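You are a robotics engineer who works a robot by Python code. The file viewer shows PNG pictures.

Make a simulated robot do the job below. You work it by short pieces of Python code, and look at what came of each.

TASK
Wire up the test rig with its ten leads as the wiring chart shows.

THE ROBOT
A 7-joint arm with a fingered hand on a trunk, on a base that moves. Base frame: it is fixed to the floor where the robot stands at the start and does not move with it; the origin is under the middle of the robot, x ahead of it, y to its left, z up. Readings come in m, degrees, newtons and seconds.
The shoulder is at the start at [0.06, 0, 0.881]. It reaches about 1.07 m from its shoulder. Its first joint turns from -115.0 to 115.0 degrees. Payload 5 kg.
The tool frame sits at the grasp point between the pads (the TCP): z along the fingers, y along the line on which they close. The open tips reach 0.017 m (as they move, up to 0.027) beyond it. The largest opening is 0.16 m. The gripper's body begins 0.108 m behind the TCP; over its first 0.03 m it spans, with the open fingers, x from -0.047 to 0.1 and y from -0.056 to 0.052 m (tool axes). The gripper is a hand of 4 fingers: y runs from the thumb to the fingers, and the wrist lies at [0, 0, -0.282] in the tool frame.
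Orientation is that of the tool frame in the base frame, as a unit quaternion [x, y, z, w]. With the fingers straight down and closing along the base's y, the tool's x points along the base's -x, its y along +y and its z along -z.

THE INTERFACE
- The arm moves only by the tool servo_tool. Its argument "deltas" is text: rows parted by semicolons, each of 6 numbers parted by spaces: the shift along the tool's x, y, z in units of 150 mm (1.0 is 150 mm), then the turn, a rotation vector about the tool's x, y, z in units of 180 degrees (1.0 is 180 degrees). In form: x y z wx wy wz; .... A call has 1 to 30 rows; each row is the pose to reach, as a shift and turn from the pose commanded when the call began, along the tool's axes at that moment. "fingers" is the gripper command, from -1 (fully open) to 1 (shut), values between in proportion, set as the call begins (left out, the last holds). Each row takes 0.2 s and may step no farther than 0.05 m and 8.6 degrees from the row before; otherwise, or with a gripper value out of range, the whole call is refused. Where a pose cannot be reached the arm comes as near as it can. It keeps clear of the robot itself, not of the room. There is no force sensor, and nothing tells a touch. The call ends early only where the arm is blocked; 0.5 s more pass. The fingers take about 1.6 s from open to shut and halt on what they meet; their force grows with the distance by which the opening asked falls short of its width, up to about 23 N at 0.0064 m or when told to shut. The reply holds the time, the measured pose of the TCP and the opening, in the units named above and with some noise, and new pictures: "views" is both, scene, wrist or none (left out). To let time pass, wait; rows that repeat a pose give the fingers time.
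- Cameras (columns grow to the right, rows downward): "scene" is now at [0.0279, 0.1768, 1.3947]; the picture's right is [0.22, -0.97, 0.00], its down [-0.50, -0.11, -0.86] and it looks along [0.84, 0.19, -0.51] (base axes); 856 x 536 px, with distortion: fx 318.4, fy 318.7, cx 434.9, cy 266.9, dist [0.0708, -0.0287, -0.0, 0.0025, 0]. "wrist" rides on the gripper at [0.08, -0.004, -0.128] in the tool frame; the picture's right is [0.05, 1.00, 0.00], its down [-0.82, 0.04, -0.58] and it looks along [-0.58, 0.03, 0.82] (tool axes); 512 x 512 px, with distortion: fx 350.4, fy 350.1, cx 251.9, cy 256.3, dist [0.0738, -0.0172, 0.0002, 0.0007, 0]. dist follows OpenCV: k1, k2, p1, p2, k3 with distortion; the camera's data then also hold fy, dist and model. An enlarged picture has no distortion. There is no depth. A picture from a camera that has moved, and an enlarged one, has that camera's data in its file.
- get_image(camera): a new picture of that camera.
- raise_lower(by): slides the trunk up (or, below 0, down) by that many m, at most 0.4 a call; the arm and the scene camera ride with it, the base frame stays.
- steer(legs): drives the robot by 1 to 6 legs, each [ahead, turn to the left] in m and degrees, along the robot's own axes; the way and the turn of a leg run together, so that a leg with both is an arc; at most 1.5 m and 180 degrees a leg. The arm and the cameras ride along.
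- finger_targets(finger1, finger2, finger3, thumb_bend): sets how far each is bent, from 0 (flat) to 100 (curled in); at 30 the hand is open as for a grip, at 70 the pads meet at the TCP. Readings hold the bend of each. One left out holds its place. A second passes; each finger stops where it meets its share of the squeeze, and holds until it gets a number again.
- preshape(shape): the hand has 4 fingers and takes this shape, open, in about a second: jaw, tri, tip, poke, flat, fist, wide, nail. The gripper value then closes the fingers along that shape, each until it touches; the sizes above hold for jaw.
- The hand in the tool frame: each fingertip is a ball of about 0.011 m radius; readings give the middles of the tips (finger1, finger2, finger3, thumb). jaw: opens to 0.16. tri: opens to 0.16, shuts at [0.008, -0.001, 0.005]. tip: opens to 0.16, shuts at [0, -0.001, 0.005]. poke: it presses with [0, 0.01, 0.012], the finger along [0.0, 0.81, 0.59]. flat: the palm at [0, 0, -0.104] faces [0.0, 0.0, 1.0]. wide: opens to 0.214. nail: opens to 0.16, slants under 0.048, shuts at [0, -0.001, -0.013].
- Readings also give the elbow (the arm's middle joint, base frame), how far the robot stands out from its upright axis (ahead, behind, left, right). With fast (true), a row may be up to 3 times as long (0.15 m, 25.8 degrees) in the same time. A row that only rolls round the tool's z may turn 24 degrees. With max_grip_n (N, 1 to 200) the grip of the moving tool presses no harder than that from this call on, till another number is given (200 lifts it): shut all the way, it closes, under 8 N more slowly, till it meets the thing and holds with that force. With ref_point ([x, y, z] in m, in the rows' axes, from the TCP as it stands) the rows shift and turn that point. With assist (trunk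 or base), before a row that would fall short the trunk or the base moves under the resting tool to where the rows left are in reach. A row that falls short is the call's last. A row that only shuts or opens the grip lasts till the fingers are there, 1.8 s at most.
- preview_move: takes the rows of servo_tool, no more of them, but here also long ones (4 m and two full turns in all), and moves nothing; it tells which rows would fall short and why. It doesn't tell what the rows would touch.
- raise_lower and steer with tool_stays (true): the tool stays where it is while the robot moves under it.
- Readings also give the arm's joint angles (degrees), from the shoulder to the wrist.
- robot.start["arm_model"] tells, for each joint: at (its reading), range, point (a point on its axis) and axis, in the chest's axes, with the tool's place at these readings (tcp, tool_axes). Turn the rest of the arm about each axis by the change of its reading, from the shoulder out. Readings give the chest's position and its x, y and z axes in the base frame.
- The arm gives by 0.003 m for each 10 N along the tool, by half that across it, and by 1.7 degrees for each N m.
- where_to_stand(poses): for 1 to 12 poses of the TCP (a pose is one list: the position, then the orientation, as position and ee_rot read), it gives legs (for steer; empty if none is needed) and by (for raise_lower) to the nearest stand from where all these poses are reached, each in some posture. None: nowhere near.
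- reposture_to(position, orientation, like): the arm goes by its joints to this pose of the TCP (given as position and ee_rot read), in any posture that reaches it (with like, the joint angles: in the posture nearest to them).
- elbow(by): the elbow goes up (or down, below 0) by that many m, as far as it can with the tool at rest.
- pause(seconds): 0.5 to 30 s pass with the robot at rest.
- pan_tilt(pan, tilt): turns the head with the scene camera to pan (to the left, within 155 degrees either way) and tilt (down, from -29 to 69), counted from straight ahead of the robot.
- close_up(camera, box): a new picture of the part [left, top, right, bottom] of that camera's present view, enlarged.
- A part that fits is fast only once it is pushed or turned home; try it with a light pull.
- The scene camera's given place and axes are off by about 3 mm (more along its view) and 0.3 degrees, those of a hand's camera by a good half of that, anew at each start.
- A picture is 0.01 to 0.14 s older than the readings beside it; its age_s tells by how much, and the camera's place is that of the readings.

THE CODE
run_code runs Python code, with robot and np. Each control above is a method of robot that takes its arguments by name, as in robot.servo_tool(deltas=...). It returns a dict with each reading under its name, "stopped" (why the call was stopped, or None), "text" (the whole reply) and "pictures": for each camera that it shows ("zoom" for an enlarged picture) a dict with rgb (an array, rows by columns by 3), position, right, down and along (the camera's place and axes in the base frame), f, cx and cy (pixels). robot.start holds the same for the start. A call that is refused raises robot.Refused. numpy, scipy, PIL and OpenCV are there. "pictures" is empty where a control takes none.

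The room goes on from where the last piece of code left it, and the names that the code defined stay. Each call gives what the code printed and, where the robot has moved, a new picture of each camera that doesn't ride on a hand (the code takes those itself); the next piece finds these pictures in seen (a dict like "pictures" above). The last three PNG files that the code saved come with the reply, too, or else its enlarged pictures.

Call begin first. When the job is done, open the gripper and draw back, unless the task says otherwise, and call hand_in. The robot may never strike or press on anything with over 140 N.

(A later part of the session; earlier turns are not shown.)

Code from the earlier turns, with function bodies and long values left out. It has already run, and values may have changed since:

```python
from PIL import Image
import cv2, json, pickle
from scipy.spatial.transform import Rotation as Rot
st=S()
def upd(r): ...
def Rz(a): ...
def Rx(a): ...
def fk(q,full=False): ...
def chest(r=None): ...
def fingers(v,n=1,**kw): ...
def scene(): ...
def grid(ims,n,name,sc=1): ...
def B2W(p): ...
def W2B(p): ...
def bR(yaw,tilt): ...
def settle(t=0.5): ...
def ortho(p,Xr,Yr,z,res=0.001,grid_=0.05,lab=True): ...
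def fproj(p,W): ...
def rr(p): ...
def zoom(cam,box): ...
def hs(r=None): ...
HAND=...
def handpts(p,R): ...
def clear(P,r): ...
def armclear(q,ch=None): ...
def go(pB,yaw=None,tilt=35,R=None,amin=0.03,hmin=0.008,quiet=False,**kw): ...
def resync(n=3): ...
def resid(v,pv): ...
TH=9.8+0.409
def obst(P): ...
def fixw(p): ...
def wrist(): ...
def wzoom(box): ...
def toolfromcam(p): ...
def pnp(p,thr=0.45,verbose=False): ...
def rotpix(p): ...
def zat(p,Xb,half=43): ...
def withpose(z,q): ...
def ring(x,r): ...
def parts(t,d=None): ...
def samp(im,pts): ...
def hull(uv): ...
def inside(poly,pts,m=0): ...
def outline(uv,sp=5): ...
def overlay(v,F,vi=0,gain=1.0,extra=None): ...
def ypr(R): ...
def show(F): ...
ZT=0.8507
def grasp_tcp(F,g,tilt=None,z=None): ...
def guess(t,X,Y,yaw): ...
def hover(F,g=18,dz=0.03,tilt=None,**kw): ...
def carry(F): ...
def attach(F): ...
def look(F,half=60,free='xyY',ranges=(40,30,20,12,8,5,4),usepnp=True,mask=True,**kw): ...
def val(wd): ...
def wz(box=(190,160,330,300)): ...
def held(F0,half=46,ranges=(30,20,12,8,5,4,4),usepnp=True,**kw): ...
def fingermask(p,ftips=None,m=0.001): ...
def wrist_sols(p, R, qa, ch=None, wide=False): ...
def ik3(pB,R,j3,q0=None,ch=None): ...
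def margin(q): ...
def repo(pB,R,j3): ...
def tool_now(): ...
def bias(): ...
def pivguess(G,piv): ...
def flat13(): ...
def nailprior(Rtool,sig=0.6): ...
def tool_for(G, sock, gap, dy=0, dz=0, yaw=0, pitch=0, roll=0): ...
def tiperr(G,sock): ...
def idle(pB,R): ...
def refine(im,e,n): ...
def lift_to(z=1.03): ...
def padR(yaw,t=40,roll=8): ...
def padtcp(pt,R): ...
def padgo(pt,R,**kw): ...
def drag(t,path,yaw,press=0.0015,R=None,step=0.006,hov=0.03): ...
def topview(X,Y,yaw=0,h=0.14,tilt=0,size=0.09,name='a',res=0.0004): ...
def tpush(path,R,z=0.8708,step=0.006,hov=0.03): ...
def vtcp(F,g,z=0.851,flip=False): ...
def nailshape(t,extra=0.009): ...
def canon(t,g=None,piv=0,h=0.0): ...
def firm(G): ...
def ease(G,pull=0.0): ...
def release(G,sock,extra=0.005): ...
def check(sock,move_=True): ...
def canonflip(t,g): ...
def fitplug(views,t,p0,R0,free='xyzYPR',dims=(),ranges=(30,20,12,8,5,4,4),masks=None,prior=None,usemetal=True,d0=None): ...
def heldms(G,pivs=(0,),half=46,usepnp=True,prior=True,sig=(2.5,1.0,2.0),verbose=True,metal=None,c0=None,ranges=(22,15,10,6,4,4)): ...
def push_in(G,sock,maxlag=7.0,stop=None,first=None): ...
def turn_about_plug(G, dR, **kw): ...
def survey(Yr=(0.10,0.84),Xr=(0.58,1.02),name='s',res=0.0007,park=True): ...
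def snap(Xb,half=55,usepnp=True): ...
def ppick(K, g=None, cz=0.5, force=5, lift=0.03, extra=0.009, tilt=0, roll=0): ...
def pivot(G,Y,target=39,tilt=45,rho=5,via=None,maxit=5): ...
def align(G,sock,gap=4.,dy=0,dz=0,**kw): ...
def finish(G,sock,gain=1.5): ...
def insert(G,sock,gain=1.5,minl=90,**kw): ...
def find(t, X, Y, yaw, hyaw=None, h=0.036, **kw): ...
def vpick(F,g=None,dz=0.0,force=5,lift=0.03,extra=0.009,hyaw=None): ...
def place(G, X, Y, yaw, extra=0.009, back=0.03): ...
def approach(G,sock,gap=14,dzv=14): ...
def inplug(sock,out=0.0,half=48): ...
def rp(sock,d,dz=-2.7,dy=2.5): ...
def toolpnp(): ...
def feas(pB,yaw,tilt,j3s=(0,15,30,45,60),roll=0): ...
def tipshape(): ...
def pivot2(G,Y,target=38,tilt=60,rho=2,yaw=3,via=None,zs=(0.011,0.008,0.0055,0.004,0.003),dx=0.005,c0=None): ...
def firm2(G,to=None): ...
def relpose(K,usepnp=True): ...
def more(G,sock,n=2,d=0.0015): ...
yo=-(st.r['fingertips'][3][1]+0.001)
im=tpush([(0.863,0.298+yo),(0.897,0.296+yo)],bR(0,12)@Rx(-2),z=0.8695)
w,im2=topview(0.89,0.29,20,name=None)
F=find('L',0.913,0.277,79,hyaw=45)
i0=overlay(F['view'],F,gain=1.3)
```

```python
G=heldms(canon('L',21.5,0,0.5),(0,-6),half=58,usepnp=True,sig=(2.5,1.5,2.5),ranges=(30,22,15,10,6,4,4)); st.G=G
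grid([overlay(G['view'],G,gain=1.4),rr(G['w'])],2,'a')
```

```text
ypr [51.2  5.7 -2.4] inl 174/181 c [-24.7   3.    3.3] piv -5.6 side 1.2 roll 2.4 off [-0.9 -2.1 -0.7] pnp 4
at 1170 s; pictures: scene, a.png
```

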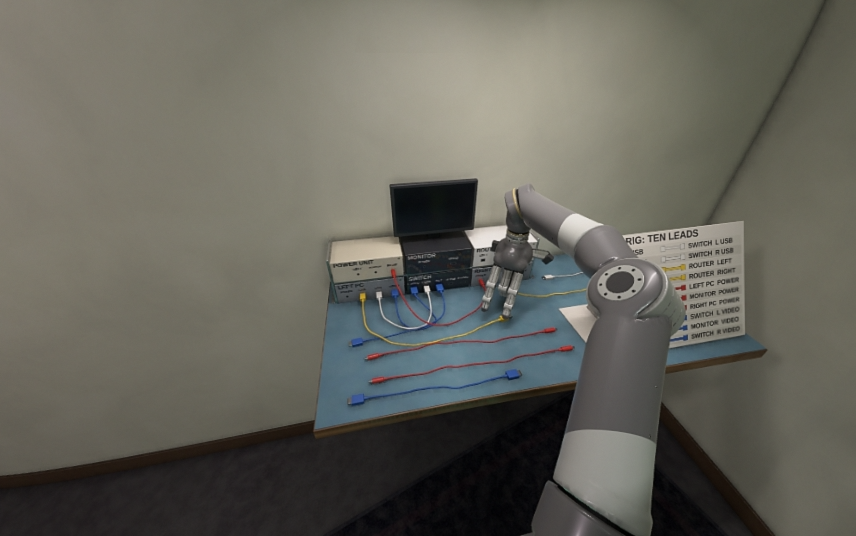

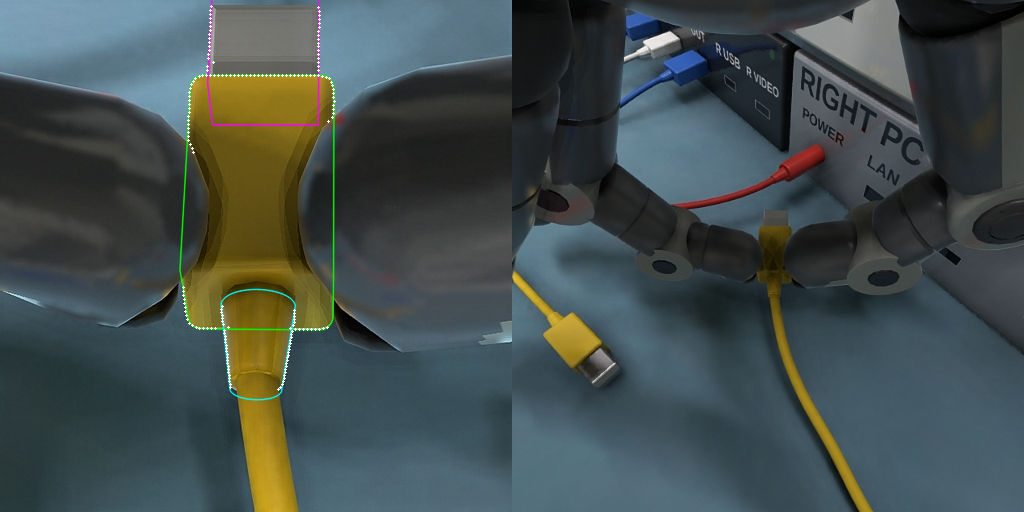

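```python
p=W2B(st.cp); go([p[0]-0.012,p[1]+0.012,0.8605],step=0.005,hmin=-0.03,quiet=True)
fingers(val(0.024),2,max_grip_n=200); p=W2B(st.cp); go(p+[0,0,0.027],47,0,step=0.006,hmin=-0.03,quiet=True)
a=Rz(62)@np.array([0.022,0,0]); F=look(guess('L',p[0]+a[0],p[1]+a[1],62),62,ranges=(50,35,25,15,10,6,4))
grid([overlay(F['view'],F,gain=1.3),rr(F['w'])],2,'a'); print(np.round(st.r['joint angles']))
```

```text
L front [0.9137 0.3029 0.8572] yaw,pitchup,roll [62.9 -0.   0. ] med 0.24 inl 208/217
[  49.   57.   62.   66.  -78.   98. -162.]
at 1175 s; pictures: scene, a.png
```

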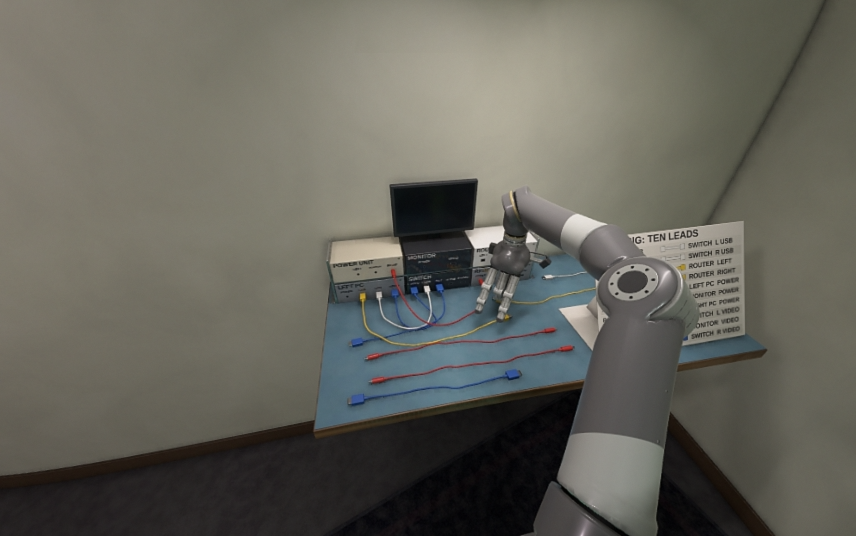

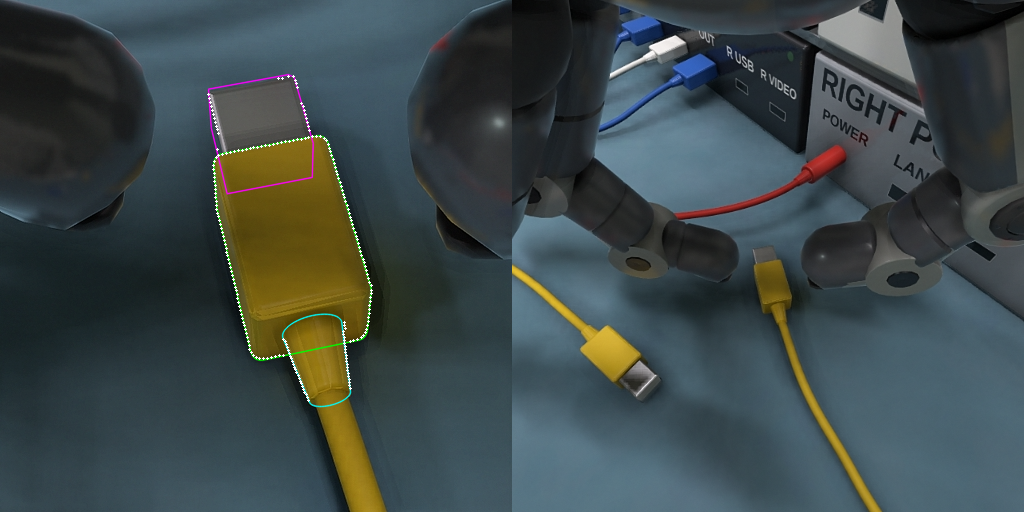

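```python
G=vpick(F,g=14.5,hyaw=52,lift=0.03); st.G=G; i0=overlay(G['view'],G,gain=1.3)
print(st.r['gripper_width'])
if 0.006<st.r['gripper_width']<0.012 and G['c'][0]>-21:
    go([0.89,0.31,0.94],45,0,step=0.01,hmin=-0.01,quiet=True)
    go([0.79,0.43,0.97],60,0,step=0.012,quiet=True)
    go([0.69,0.55,0.95],80,0,step=0.012)
    G=heldms(G,half=54,usepnp=False)
grid([i0,overlay(G['view'],G,gain=1.3),rr(G['w'])],3,'a')
```

```text
bias [-0.9672 -0.3931 -0.4187] at grasp off by [ 0.1121 -0.4195 -0.6618]
w 0.0076 bend [18.0, 73.0, 19.0, 58.0] [[0.0307, 0.1051, -0.001], [-0.0005, 0.0121, -0.012], [-0.0296, 0.1054, -0.0012], [0.0, -0.0181, -0.0142]]
ypr [52.3 -1.8 -0.7] inl 187/188 c [-15.1   2.8   0.1] piv 1.9 side 0.2 roll 0.8 off [-0.8 -1.7 -0.4] pnp 0
0.0076
at [0.6914 0.5495 0.9507] q [  66.   38.   95.  114.  -65.   88. -153.] arm ('table', 0.304) err [ 1.4 -0.5  0.7]
ypr [80.  -0.1 -4. ] inl 177/188 c [-15.9   2.9   1.8] piv 0.1 side 0.1 roll 3.9 off [-1.2 -1.1 -0.3] pnp 0
at 1193 s; pictures: scene, a.png
```

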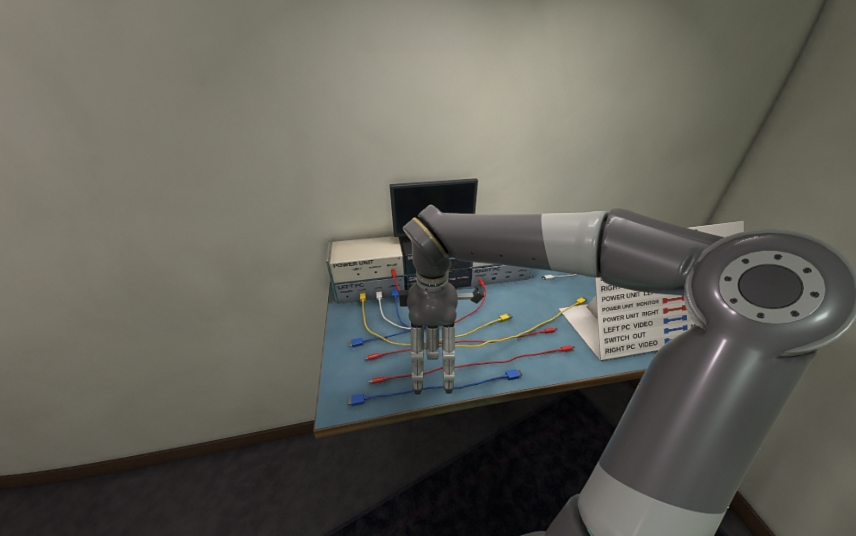

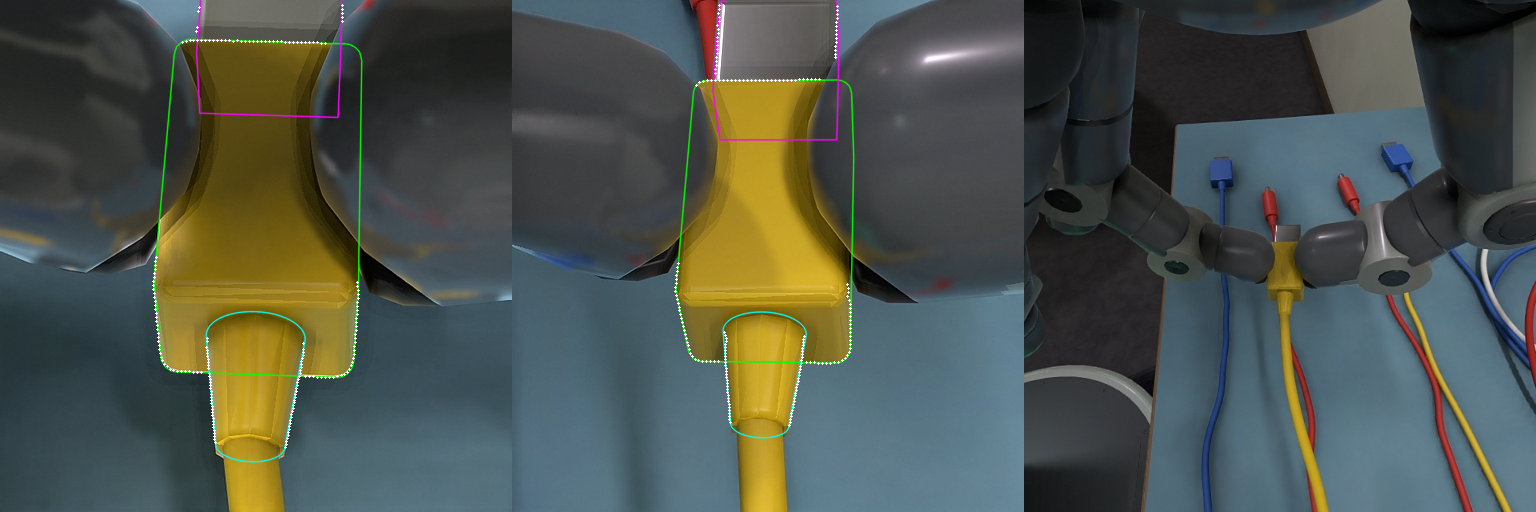

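```python
Y2L=place(G,0.676,0.553,85)
go([0.72,0.52,0.98],40,0,quiet=True); upd(robot.elbow(by=0.2)); print(np.round(st.r['joint angles']))
survey(Yr=(-0.05,0.84),Xr=(0.58,1.05))
```

```text
[  55.   14.   65.  106.  -37.   80. -139.]
q [  80.   11.   44.   69.  -39.  106. -132.]
at 1210 s; pictures: scene, s.png
```

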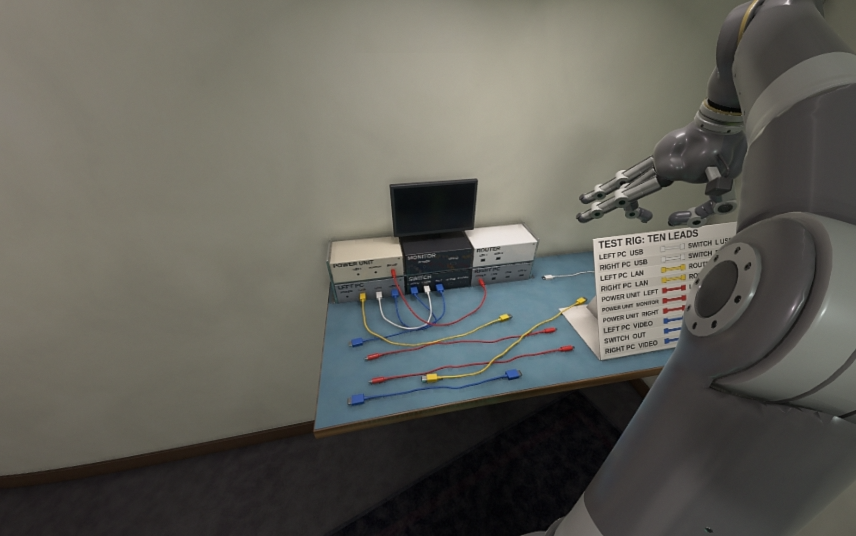

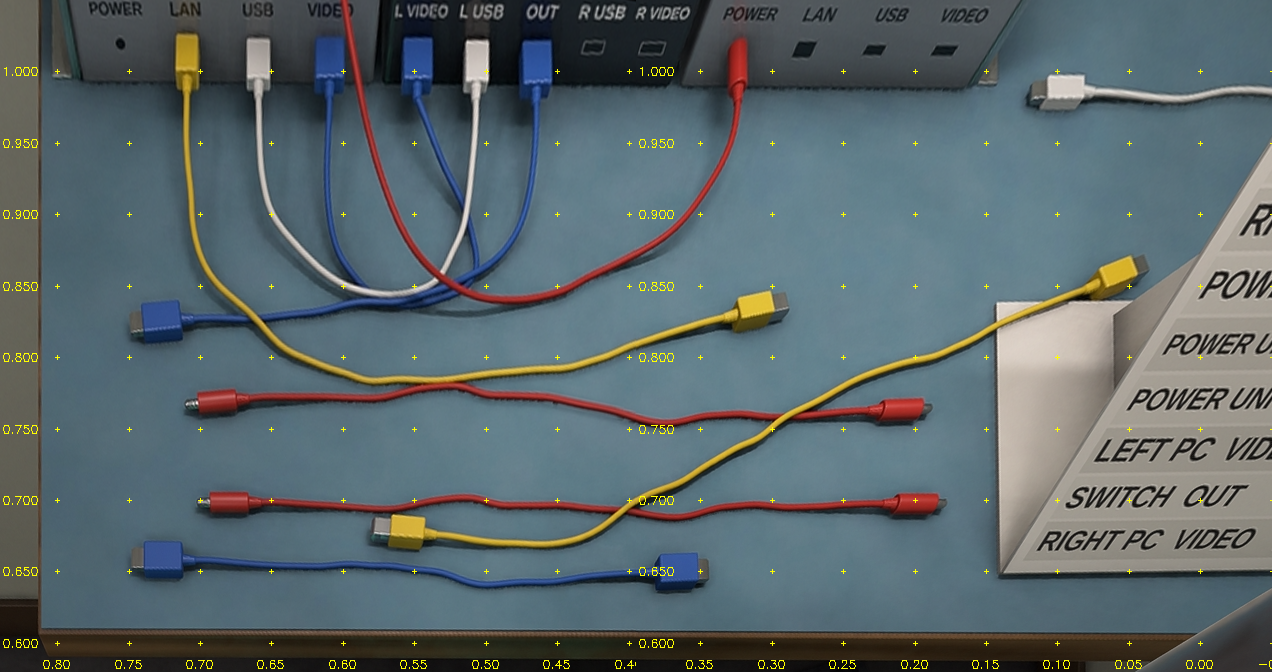

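```python
HAND0=HAND.copy()
f1=HAND0[20:28].copy(); f3c=HAND0[28:38].copy(); f3f=f1.copy(); f3f[:,0]=-0.03; f1c=f3c.copy(); f1c[:,0]=0.03
core=np.vstack([HAND0[:20],HAND0[38:]]); tips=np.array([[0,0.008,0.007,0.011],[0,-0.02,0.005,0.012]])
HM={'flat':np.vstack([core[1:10],core[11:],f1,f3f]),'curl':np.vstack([core[1:10],core[11:],f1c,f3c])}
c,C=chest(); _,_,P,Ax=fk(np.array(st.r['joint angles']),True); print('shoulder',W2B(C@P[1]+c),[round(float(np.linalg.norm(P[i+1]-P[i])),3) for i in range(6)])
def leanR(yaw,ldir,lang):
    # upright hand of heading yaw, its top then leaned toward ldir by lang
    ax=Rz(TH+ldir+90)@np.array([1.,0,0]); return Rot.from_rotvec(ax*np.radians(lang)).as_matrix()@bR(yaw,0)
def hclear(pB,R,m):
    H_=HM[m]; return clear(W2B(B2W(pB)+H_[:,:3]@R.T),H_[:,3])
def armbest(pB,R,ch,j3s=(-40,-20,0,20)):
    best=None
    for j in j3s:
        q=ik3(pB,R,j,ch=ch)
        if q is None or margin(q)<4: continue
        a=armclear(q,ch)
        if best is None or a[1]>best[0][1]: best=(a,j,q)
    return best
import time; t0=time.time(); out=[]
for m in('flat','curl'):
  for yaw in(15,0,-30,-90,-120,-150,-180,-210):
    for ld in(140,160,180):
      for la in(15,25,35):
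        R=leanR(yaw,ld,la); pB=np.array([1.008,0.08,0.8645])-W2B(R@np.array([0,-0.005,0.006])); d=hclear(pB,R,m); hc=min(d['rig'],d['wall'])
        if hc>0.008 and d['table']>0.002: out.append((m,yaw,ld,la,hc,d['table'],pB,R))
print(len(out),time.time()-t0)
seenk={}
for o in out:
    k=(o[2],o[3]); seenk.setdefault(k,[]).append((o[0],o[1],o[4]))
for k,v in seenk.items():
    wr=np.array([1.008,0.08,0.87])+0.282*np.array([np.sin(np.radians(k[1]))*np.cos(np.radians(k[0])),np.sin(np.radians(k[1]))*np.sin(np.radians(k[0])),np.cos(np.radians(k[1]))]); print(k,np.round(wr,3),v)
```

```text
shoulder [0.2573 0.5047 0.9959] [0.1, 0.116, 0.274, 0.132, 0.267, 0.07]
0 0.0941154956817627
at 1210 s; pictures: none, as the robot has not moved
```

```python
for m in('flat','curl'):
  for yaw in(30,15,0,-90,-150,-180,-210):
    s_=''
    for ld,la in((140,15),(160,15),(180,15),(140,25),(160,25),(180,25),(160,35)):
        R=leanR(yaw,ld,la); pB=np.array([1.008,0.08,0.8645])-W2B(R@np.array([0,-0.005,0.006])); d=hclear(pB,R,m); s_+='(%d,%d: r%3d w%3d t%3d) '%(ld,la,d['rig']*1000,d['wall']*1000,d['table']*1000)
    print(m,yaw,s_)
print(np.round(W2B(P@C.T+c),3))
```

```text
flat 30 (140,15: r-18 w 73 t -9) (160,15: r -7 w 77 t -6) (180,15: r  1 w 77 t  1) (140,25: r -3 w 81 t-33) (160,25: r  9 w 83 t-27) (180,25: r 17 w 82 t-15) (160,35: r 13 w 87 t-31) 
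flat 15 (140,15: r-23 w 77 t -7) (160,15: r-18 w 83 t -1) (180,15: r-15 w 85 t  9) (140,25: r-19 w 89 t-29) (160,25: r-15 w 90 t-18) (180,25: r-11 w 89 t -3) (160,35: r-16 w 93 t-35) 
flat 0 (140,15: r-52 w 68 t -3) (160,15: r-50 w 70 t  6) (180,15: r-48 w 72 t 13) (140,25: r-52 w 68 t-22) (160,25: r-47 w 72 t -7) (180,25: r-43 w 77 t 11) (160,35: r-46 w 74 t-20) 
flat -90 (140,15: r-16 w-30 t  7) (160,15: r -9 w-27 t  5) (180,15: r -6 w-26 t  5) (140,25: r-23 w-23 t  2) (160,25: r -3 w-17 t -1) (180,25: r 17 w-14 t -1) (160,35: r  2 w -5 t -6) 
flat -150 (140,15: r-21 w 11 t  5) (160,15: r -8 w 13 t  7) (180,15: r  5 w 12 t  9) (140,25: r-25 w 20 t -1) (160,25: r-14 w 23 t  2) (180,25: r  7 w 21 t  5) (160,35: r-19 w 36 t -3) 
flat -180 (140,15: r-12 w 26 t  8) (160,15: r -8 w 33 t 10) (180,15: r -3 w 35 t 13) (140,25: r-19 w 46 t  3) (160,25: r -7 w 59 t  7) (180,25: r  0 w 63 t 11) (160,35: r -2 w 85 t  5) 
flat -210 (140,15: r -5 w 38 t 11) (160,15: r -1 w 44 t 11) (180,15: r  4 w 46 t  1) (140,25: r-11 w 59 t 10) (160,25: r -4 w 71 t  2) (180,25: r  4 w 74 t-15) (160,35: r -8 w 83 t -8) 
curl 30 (140,15: r-18 w 70 t  3) (160,15: r -7 w 73 t  5) (180,15: r  2 w 74 t  8) (140,25: r-12 w 79 t -4) (160,25: r -5 w 83 t -1) (180,25: r  3 w 82 t  4) (160,35: r -4 w 87 t -6) 
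curl 15 (140,15: r-23 w 73 t  4) (160,15: r-11 w 75 t  7) (180,15: r  2 w 76 t 10) (140,25: r-17 w 79 t -2) (160,25: r -7 w 83 t  2) (180,25: r  5 w 84 t  8) (160,35: r -6 w 90 t -2) 
curl 0 (140,15: r-19 w 71 t  6) (160,15: r-16 w 73 t  9) (180,15: r-12 w 74 t 13) (140,25: r-22 w 77 t  1) (160,25: r -9 w 81 t  6) (180,25: r -3 w 82 t 12) (160,35: r -8 w 89 t  3) 
curl -90 (140,15: r-16 w 38 t  7) (160,15: r -9 w 42 t  5) (180,15: r -6 w 43 t  5) (140,25: r-23 w 48 t  2) (160,25: r -3 w 54 t -1) (180,25: r 17 w 56 t -1) (160,35: r  2 w 61 t -6) 
curl -150 (140,15: r-21 w 35 t  5) (160,15: r -8 w 42 t  7) (180,15: r  5 w 45 t  9) (140,25: r-25 w 54 t -1) (160,25: r-14 w 67 t  2) (180,25: r  7 w 72 t  5) (160,35: r-19 w 83 t -3) 
curl -180 (140,15: r-12 w 26 t  8) (160,15: r -8 w 33 t 10) (180,15: r -3 w 35 t 13) (140,25: r-19 w 46 t  3) (160,25: r -7 w 59 t  7) (180,25: r  0 w 63 t 12) (160,35: r -2 w 85 t  5) 
curl -210 (140,15: r -5 w 38 t 11) (160,15: r -1 w 44 t 11) (180,15: r  4 w 46 t  8) (140,25: r-11 w 59 t 10) (160,25: r -4 w 71 t  9) (180,25: r  4 w 74 t  4) (160,35: r -8 w 83 t  7) 
[[0.257 0.505 0.896]
 [0.257 0.505 0.996]
 [0.261 0.484 1.11 ]
 [0.302 0.411 1.371]
 [0.389 0.337 1.437]
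 [0.595 0.177 1.496]
 [0.611 0.168 1.428]]
at 1210 s; pictures: none, as the robot has not moved
```

```python
HAND=np.vstack([core,f1,f3f])
pB=np.array([0.986,0.088,0.8558])
for yw in(75,80,90): print(yw,clear(*handpts(B2W(pB),bR(yw,0))))
c,C=chest()
for dx in(0.12,0.16,0.20):
  for dz in(0.05,0.15,0.25):
    ch=(c+B2W([dx,0,dz]),C); s_=''
    for j in(-30,0,30):
        q=ik3(pB,bR(80,0),j,ch=ch); s_+=' | none' if q is None else ' | j3 %d m %d %s j4 %d j7 %d'%(j,margin(q),armclear(q,ch),q[3],q[6])
    print(dx,dz,s_)
r=upd(robot.pan_tilt(pan=-10,tilt=69)); Image.fromarray(np.clip(r['pictures']['scene']['rgb']*2.0,0,255).astype(np.uint8)).save('a.png')
```

```text
75 {'table': -0.011, 'rig': 0.013, 'mon': 0.211, 'chart': 0.144, 'wall': 0.053}
80 {'table': -0.011, 'rig': 0.013, 'mon': 0.208, 'chart': 0.144, 'wall': 0.052}
90 {'table': -0.011, 'rig': 0.008, 'mon': 0.203, 'chart': 0.144, 'wall': 0.051}
0.12 0.05  | j3 -30 m 46 ('wall', 0.044) j4 48 j7 118 | j3 0 m 41 ('chart', 0.046) j4 48 j7 130 | j3 30 m 32 ('chart', 0.026) j4 48 j7 139
0.12 0.15  | j3 -30 m 49 ('wall', 0.045) j4 51 j7 120 | j3 0 m 37 ('wall', 0.048) j4 51 j7 134 | j3 30 m 26 ('chart', 0.047) j4 51 j7 145
0.12 0.25  | j3 -30 m 45 ('wall', 0.045) j4 47 j7 122 | j3 0 m 35 ('wall', 0.049) j4 47 j7 136 | j3 30 m 23 ('wall', 0.054) j4 47 j7 148
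0.16 0.05  | j3 -30 m 54 ('wall', 0.044) j4 61 j7 117 | j3 0 m 40 ('wall', 0.047) j4 61 j7 131 | j3 30 m 29 ('chart', 0.041) j4 61 j7 142
0.16 0.15  | j3 -30 m 53 ('wall', 0.044) j4 63 j7 118 | j3 0 m 36 ('wall', 0.049) j4 63 j7 135 | j3 30 m 23 ('wall', 0.054) j4 63 j7 148
0.16 0.25  | j3 -30 m 52 ('wall', 0.044) j4 60 j7 119 | j3 0 m 34 ('wall', 0.05) j4 60 j7 137 | j3 30 m 18 ('wall', 0.056) j4 60 j7 153
0.2 0.05  | j3 -30 m 56 ('wall', 0.044) j4 71 j7 115 | j3 0 m 40 ('wall', 0.047) j4 71 j7 131 | j3 30 m 27 ('wall', 0.052) j4 71 j7 144
0.2 0.15  | j3 -30 m 55 ('wall', 0.044) j4 73 j7 116 | j3 0 m 36 ('wall', 0.049) j4 73 j7 135 | j3 30 m 21 ('wall', 0.055) j4 73 j7 150
0.2 0.25  | j3 -30 m 56 ('wall', 0.044) j4 70 j7 115 | j3 0 m 34 ('wall', 0.05) j4 70 j7 137 | j3 30 m 15 ('wall', 0.058) j4 70 j7 156
at 1211 s; pictures: scene, a.png
```

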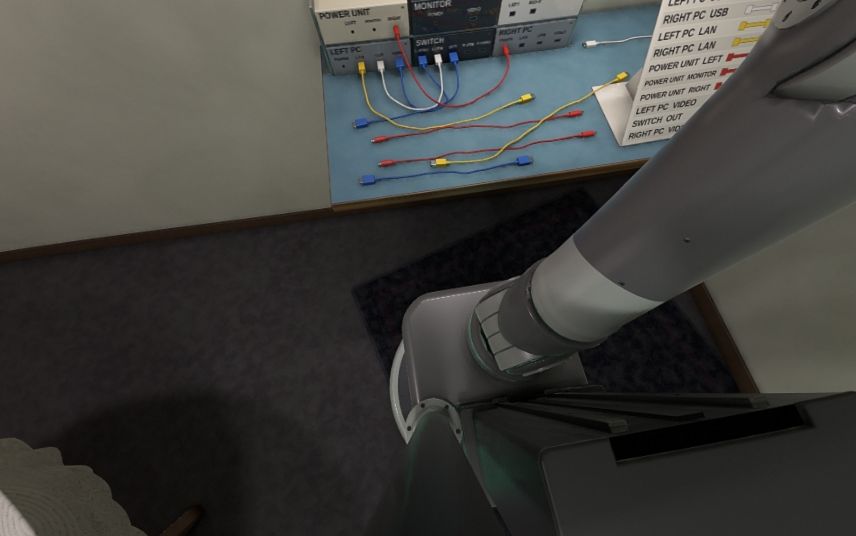

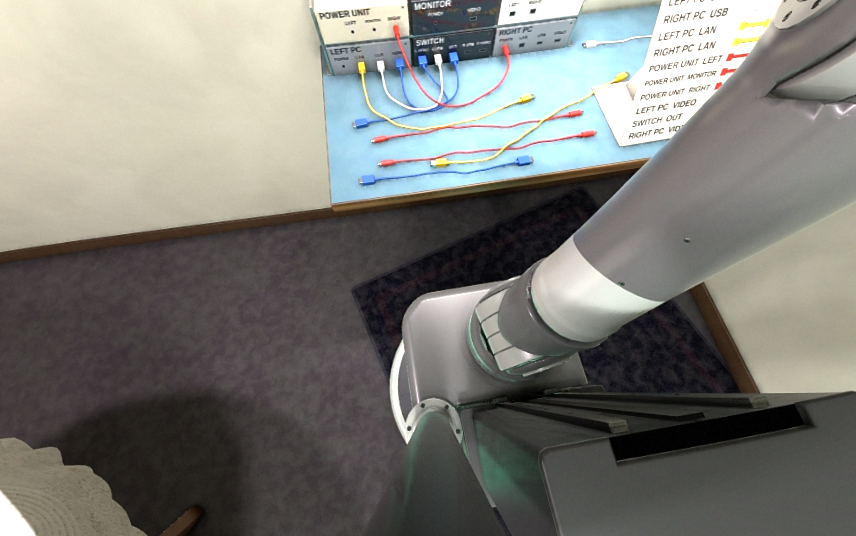

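```python
upd(robot.pan_tilt(pan=-12,tilt=35))
def regist(poses=(([0.90,0.30,0.97],0,25),([0.90,0.26,0.99],5,20),([0.90,0.42,0.99],0,25))):
    out=[]
    for pB,yw,tl in poses:
        go(pB,yw,tl,quiet=True); settle(); w=wrist(); q,n,x=pnp(w); t,R=toolfromcam(q); t0,R0=toolfromcam(w)
        out.append(np.r_[W2B(t-t0)*1000,np.degrees(W2B(Rot.from_matrix(R@R0.T).as_rotvec())),n]); print(np.round(out[-1],2))
    return np.mean(out,0)
go([0.74,0.40,1.12],0,15,quiet=True); fingers(val(0.03),max_grip_n=200)
r0=regist()
go([0.70,0.48,1.05],0,15)
upd(robot.raise_lower(by=0.12)); r=upd(robot.steer(legs=[[0.14,0]])); print(r['stopped'],r['robot x, y, heading'],W2B(chest()[0])); resync(2)
r1=regist(); print(r1-r0)
```

```text
[ 0.9   0.21  0.33  0.   -0.02 -0.02  7.  ]
[ 0.06 -0.28  0.13 -0.04  0.    0.    5.  ]
[ 0.27 -0.17  0.72 -0.01  0.   -0.02  6.  ]
at [0.7009 0.481  1.0498] q [  61.  -14.   48.  114.   -4.   71. -127.] arm ('table', 0.313) err [ 0.9  1.  -0.2]
None [0.2444, 0.5521, 10.3] [0.3371 0.5054 1.1222]
[-0.31  0.21 -0.1   0.01  0.01  0.03  7.  ]
[ 1.26 -0.77 -0.37 -0.01 -0.   -0.03  5.  ]
[-0.32 -0.51  0.56 -0.   -0.   -0.03  6.  ]
[-0.1938 -0.278  -0.3608  0.0137  0.0077 -0.001   0.    ]
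at 1237 s; pictures: scene
```

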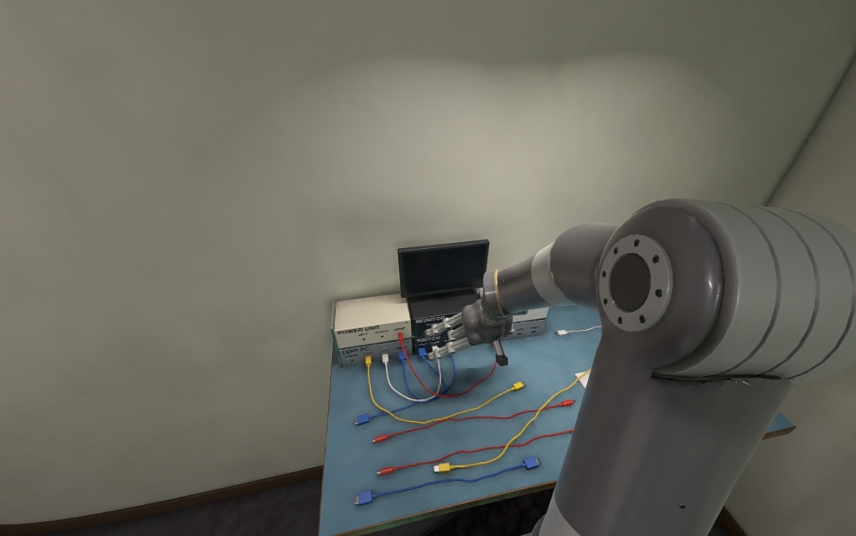

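```python
nailshape('U'); flat13()
go([0.82,0.42,1.08],0,0,quiet=True)
repo([0.82,0.42,1.08],bR(85,0),-10)
go([0.975,0.24,1.06],82,0,step=0.02)
go([0.985,0.085,1.05],80,0,step=0.015)
settle(); w=wrist(); im=ortho(w,(0.90,1.06),(0.02,0.18),ZT+0.005,0.0003,0.02)
grid([rr(w),cv2.resize(im,(512,512))],2,'a')
```

```text
target [  2.   3. -10. 113. -21.  75. 152.] 20.09384711708242 ('mon', 0.21)
path clear 0.206 0.085
at [0.8205 0.4213 1.079 ] q [  6.   4.  -6. 114. -20.  74. 153.] (array([ 0.2229,  1.3133, -1.    ]), array([-0.092 ,  0.2391, -0.1032]))
at [0.9752 0.2391 1.0605] q [ 15.  34. -15.  74. -16.  87. 132.] arm ('wall', 0.061) err [ 0.2 -0.9  0.5]
at [0.9848 0.0836 1.0503] q [ 30.  52. -15.  45. -20. 102. 118.] arm ('wall', 0.047) err [-0.2 -1.4  0.3]
at 1258 s; pictures: scene, a.png
```

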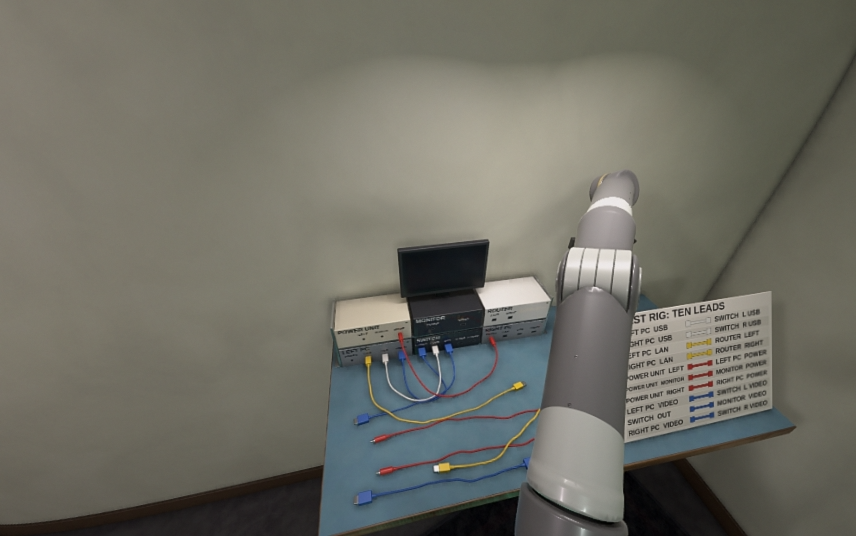

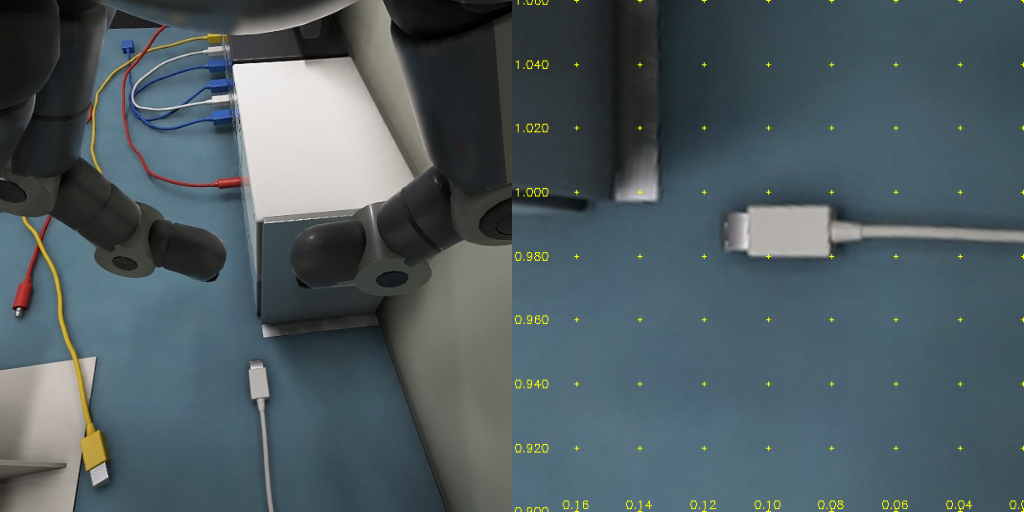

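```python
go([0.987,0.085,0.96],76,0,step=0.012,hmin=0.005)
go([0.987,0.086,ZT+0.036],76,0,step=0.01,hmin=0.005)
F=look(guess('U',0.988,0.1065,90),62,ranges=(40,25,15,10,6,4),usepnp=False)
i0=overlay(F['view'],F,gain=1.2)
if F['inl']>150 and abs(ypr(F['R'])[0]-90)<6:
    G=vpick(F,g=17,hyaw=76,lift=0.03); st.G=G
    grid([i0,overlay(G['view'],G,gain=1.2),rr(G['w'])],3,'a'); hs()
else: grid([i0,rr(F['w'])],2,'a'); print(st.wthr)
```

```text
at [0.987  0.0847 0.9608] q [ 29.  55. -15.  53. -13.  88. 127.] arm ('wall', 0.044) err [ 0.  -0.3  0.8]
at [0.9862 0.0865 0.8865] q [ 29.  59. -13.  57. -10.  78. 131.] arm ('wall', 0.044) err [-0.8  0.5 -0.2]
U front [0.9874 0.1054 0.8551] yaw,pitchup,roll [89.8 -0.   0. ] med 0.25 inl 208/213
bias [-1.2323 -1.3646 -0.3112] at grasp off by [-0.0157  0.8233 -0.1186]
w 0.0077 bend [15.0, 73.0, 14.0, 58.0] [[0.0295, 0.1101, -0.0034], [-0.0003, 0.0134, -0.012], [-0.0303, 0.11, -0.005], [0.0001, -0.0193, -0.0141]]
ypr [75.8 -0.2  1.2] inl 226/247 c [-15.3   3.   -0.1] piv 0.2 side -0.1 roll -1.0 off [-0.5  0.  -1.1] pnp 0
w 0.0076 bend [22.0, 73.0, 21.0, 58.0] [[0.0306, 0.101, 0.0009], [-0.0003, 0.0134, -0.012], [-0.0304, 0.1013, 0.002], [0.0001, -0.0193, -0.0141]]
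at 1271 s; pictures: scene, a.png
```

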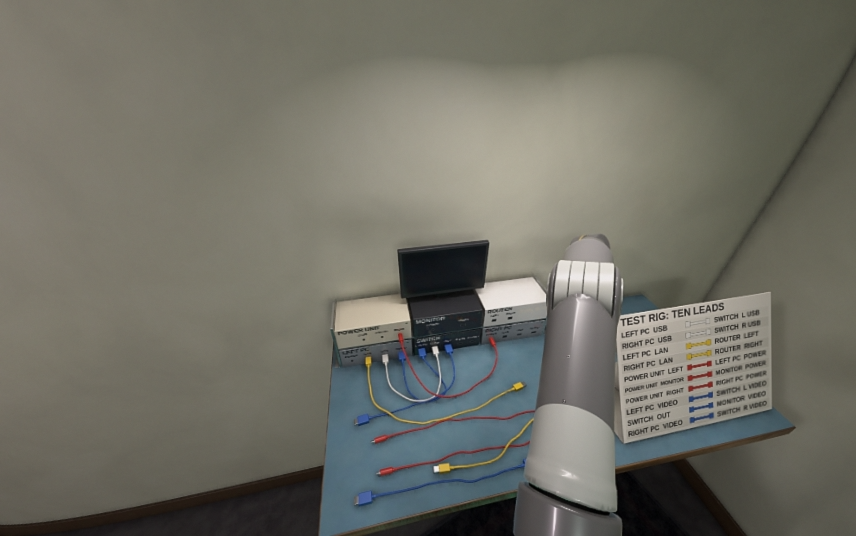

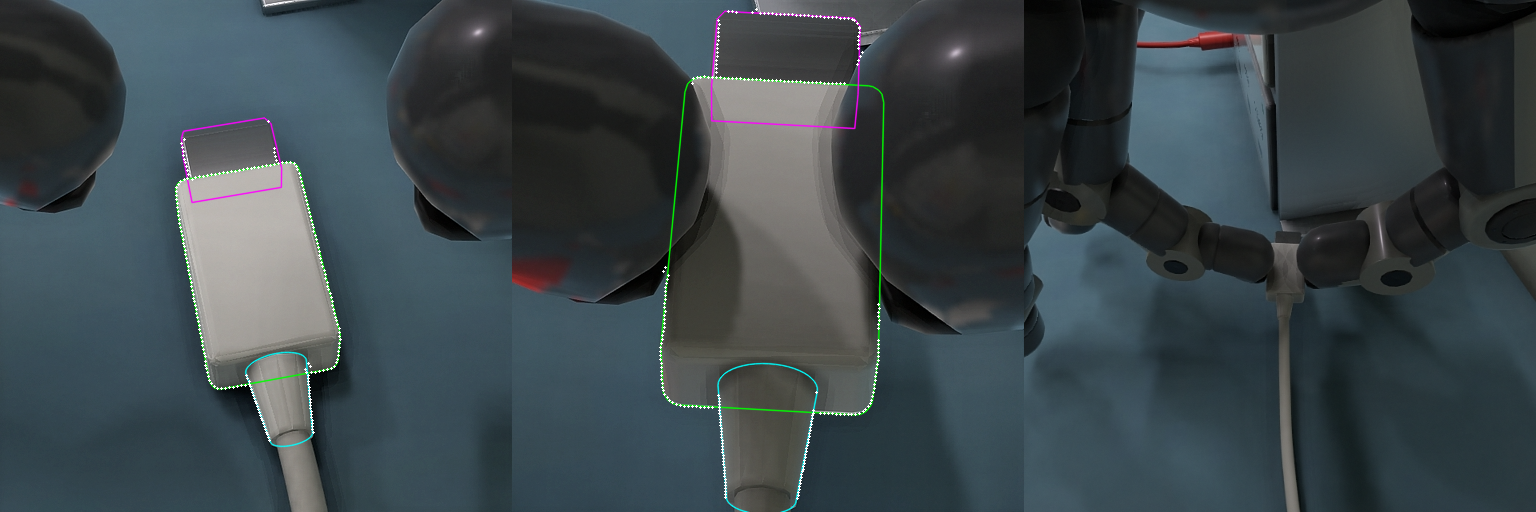

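```python
go([0.96,0.092,0.90],step=0.01,hmin=0.004,quiet=True)
go([0.905,0.12,0.91],step=0.01,hmin=0.004)
go([0.902,0.25,0.93],78,0,step=0.012,hmin=0.004,quiet=True)
go([0.902,0.385,0.935],80,0,step=0.012,hmin=0.004)
s=scene(); im=ortho(s,(0.80,1.08),(-0.10,0.30),ZT+0.005,0.0007); Image.fromarray(im).save('a.png')
```

```text
at [0.9044 0.1197 0.9093] q [ 28.  43. -15.  82.  -6.  66. 131.] arm ('chart', 0.065) err [-0.6 -0.3 -0.7]
at [0.9023 0.3842 0.9358] q [  4.  26. -12. 107.  -7.  55. 156.] arm ('mon', 0.083) err [ 0.3 -0.8  0.8]
at 1280 s; pictures: scene, a.png
```

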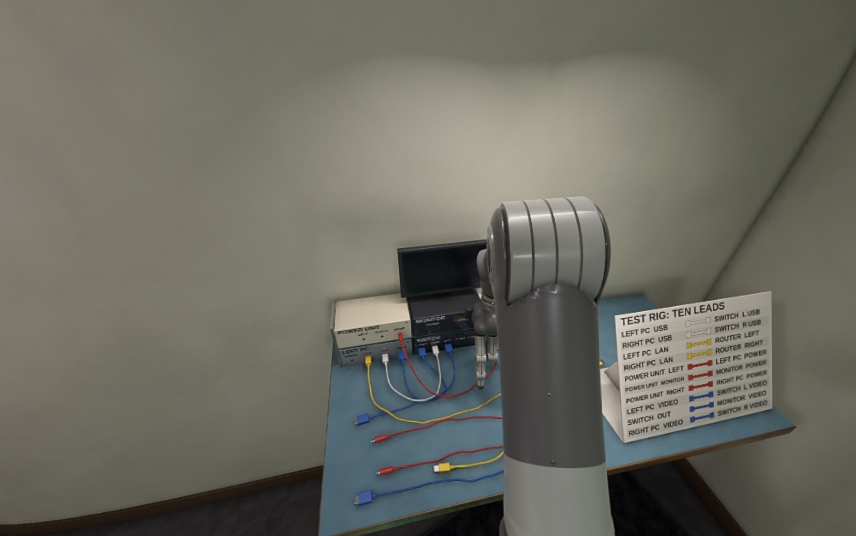

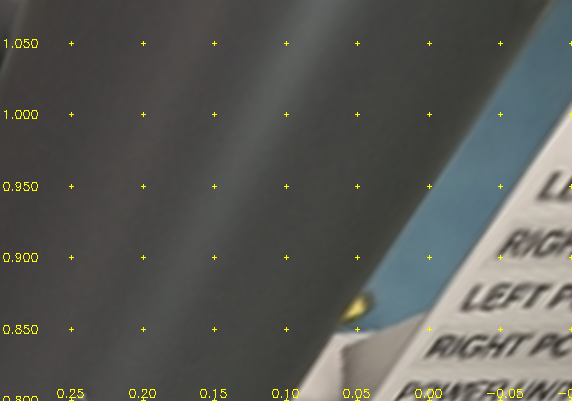

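```python
upd(robot.elbow(by=-0.05)); print(np.round(st.r['joint angles']))
s=scene(); c_=np.array([[x,y,ZT] for x in (0.8,1.08) for y in(-0.1,0.3)]); uv=fproj(s,(Rz(TH)@c_.T).T); z=zoom('scene',[*(uv.min(0)-2),*(uv.max(0)+2)])
im=ortho(z,(0.80,1.08),(-0.10,0.30),ZT+0.005,0.0007); Image.fromarray(im).save('a.png')
```

```text
[-32.  40. -59. 107.  23.  67. 126.]
at 1282 s; pictures: scene, a.png
```

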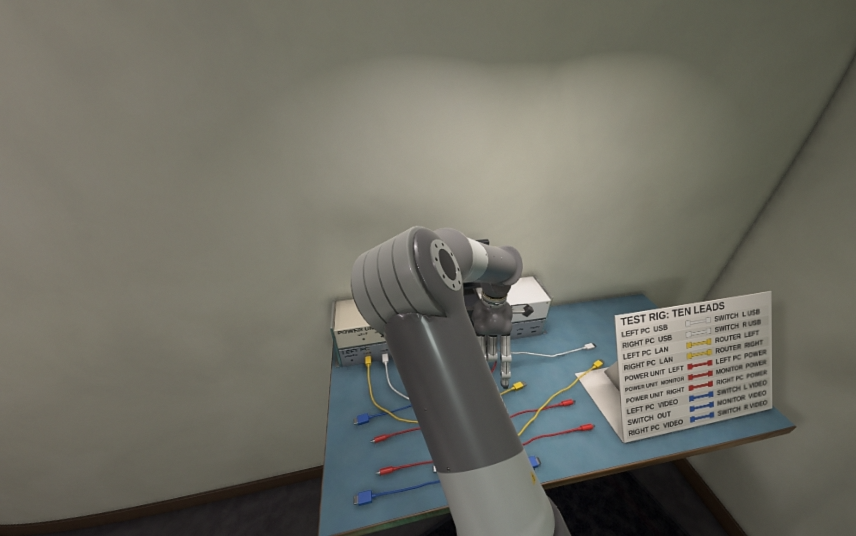

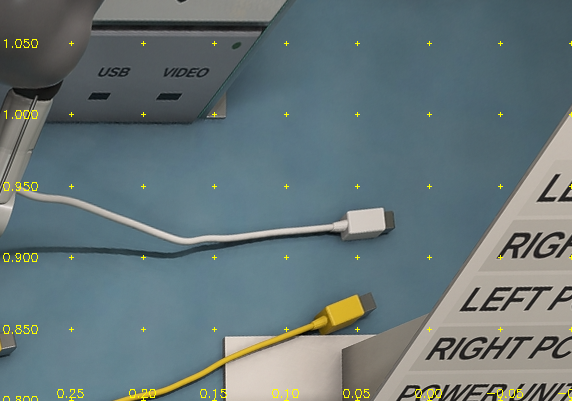

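```python
go([0.895,0.33,0.93],55,0,step=0.012,hmin=0.004)
G=heldms(G,half=54,verbose=True)
W2L=place(G,0.90,0.262,33)
go([0.86,0.30,0.98],40,0,quiet=True); go([0.82,0.42,1.08],60,0)
repo([0.82,0.42,1.08],bR(0,0),30)
w,im=topview(0.89,0.19,0,h=0.2,size=0.16,res=0.0005); print(np.round(st.r['joint angles']))
```

```text
at [0.8942 0.329  0.9295] q [-28.  45. -64. 106.  27.  71. 140.] arm ('mon', 0.075) err [-0.8 -1.  -0.5]
ypr [55.1 -0.2  0.4] inl 202/211 c [-15.2   2.9  -0. ] piv -0.0 side -0.0 roll -0.5 off [-1.  -1.7  0.1] pnp 3
at [0.8196 0.4201 1.0791] q [-64.  27. -92. 114.   6.  82. 148.] arm ('mon', 0.197) err [-0.4  0.1 -0.9]
target [  40.    4.   30.  113.  -23.   75. -121.] 21.56031214231521 ('mon', 0.211)
path clear 0.142 0.052
at [0.8195 0.4194 1.0791] q [  33.    4.   22.  114.  -22.   74. -121.] (array([-0.3771, -0.6867, -0.9   ]), array([0.1039, 0.1243, 0.1176]))
[  42.   28.   14.   84.  -30.   80. -140.]
at 1305 s; pictures: scene, a.png
```

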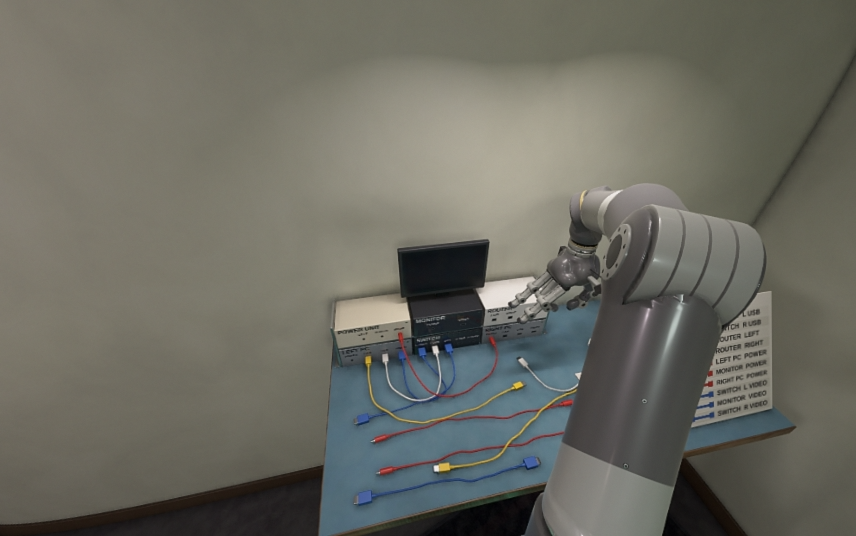

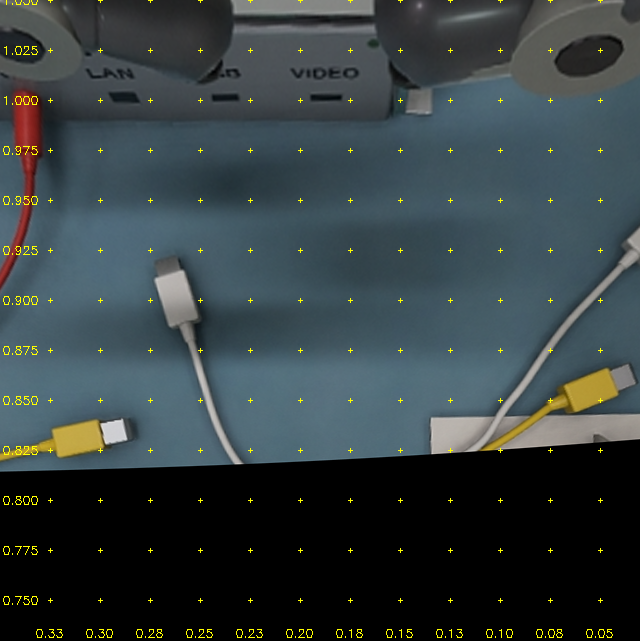

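```python
F=find('U',0.901,0.262,15); V=[F['view']]; V[0]['mask']=fingermask(V[0])
go([0.895,0.275,0.905],-25,10,quiet=True,hmin=0.0); V.append(snap([0.901,0.262,0.856],58))
K=fitplug(V,'U',F['p'],F['R'],free='xyzYPR',ranges=(35,25,15,10,6,4,4),masks=[v['mask'] for v in V]); show(K)
grid([overlay(v,K,i,1.2) for i,v in enumerate(V)]+[rr(F['w'])],3,'a')
```

```text
U front [0.9142 0.2663 0.8551] yaw,pitchup,roll [16.9 -0.   0. ] med 0.30 inl 243/243
U front [0.9141 0.2662 0.8554] yaw,pitchup,roll [16.8 -0.5 -0.1] med 0.28 inl 450/464
at 1311 s; pictures: scene, a.png
```

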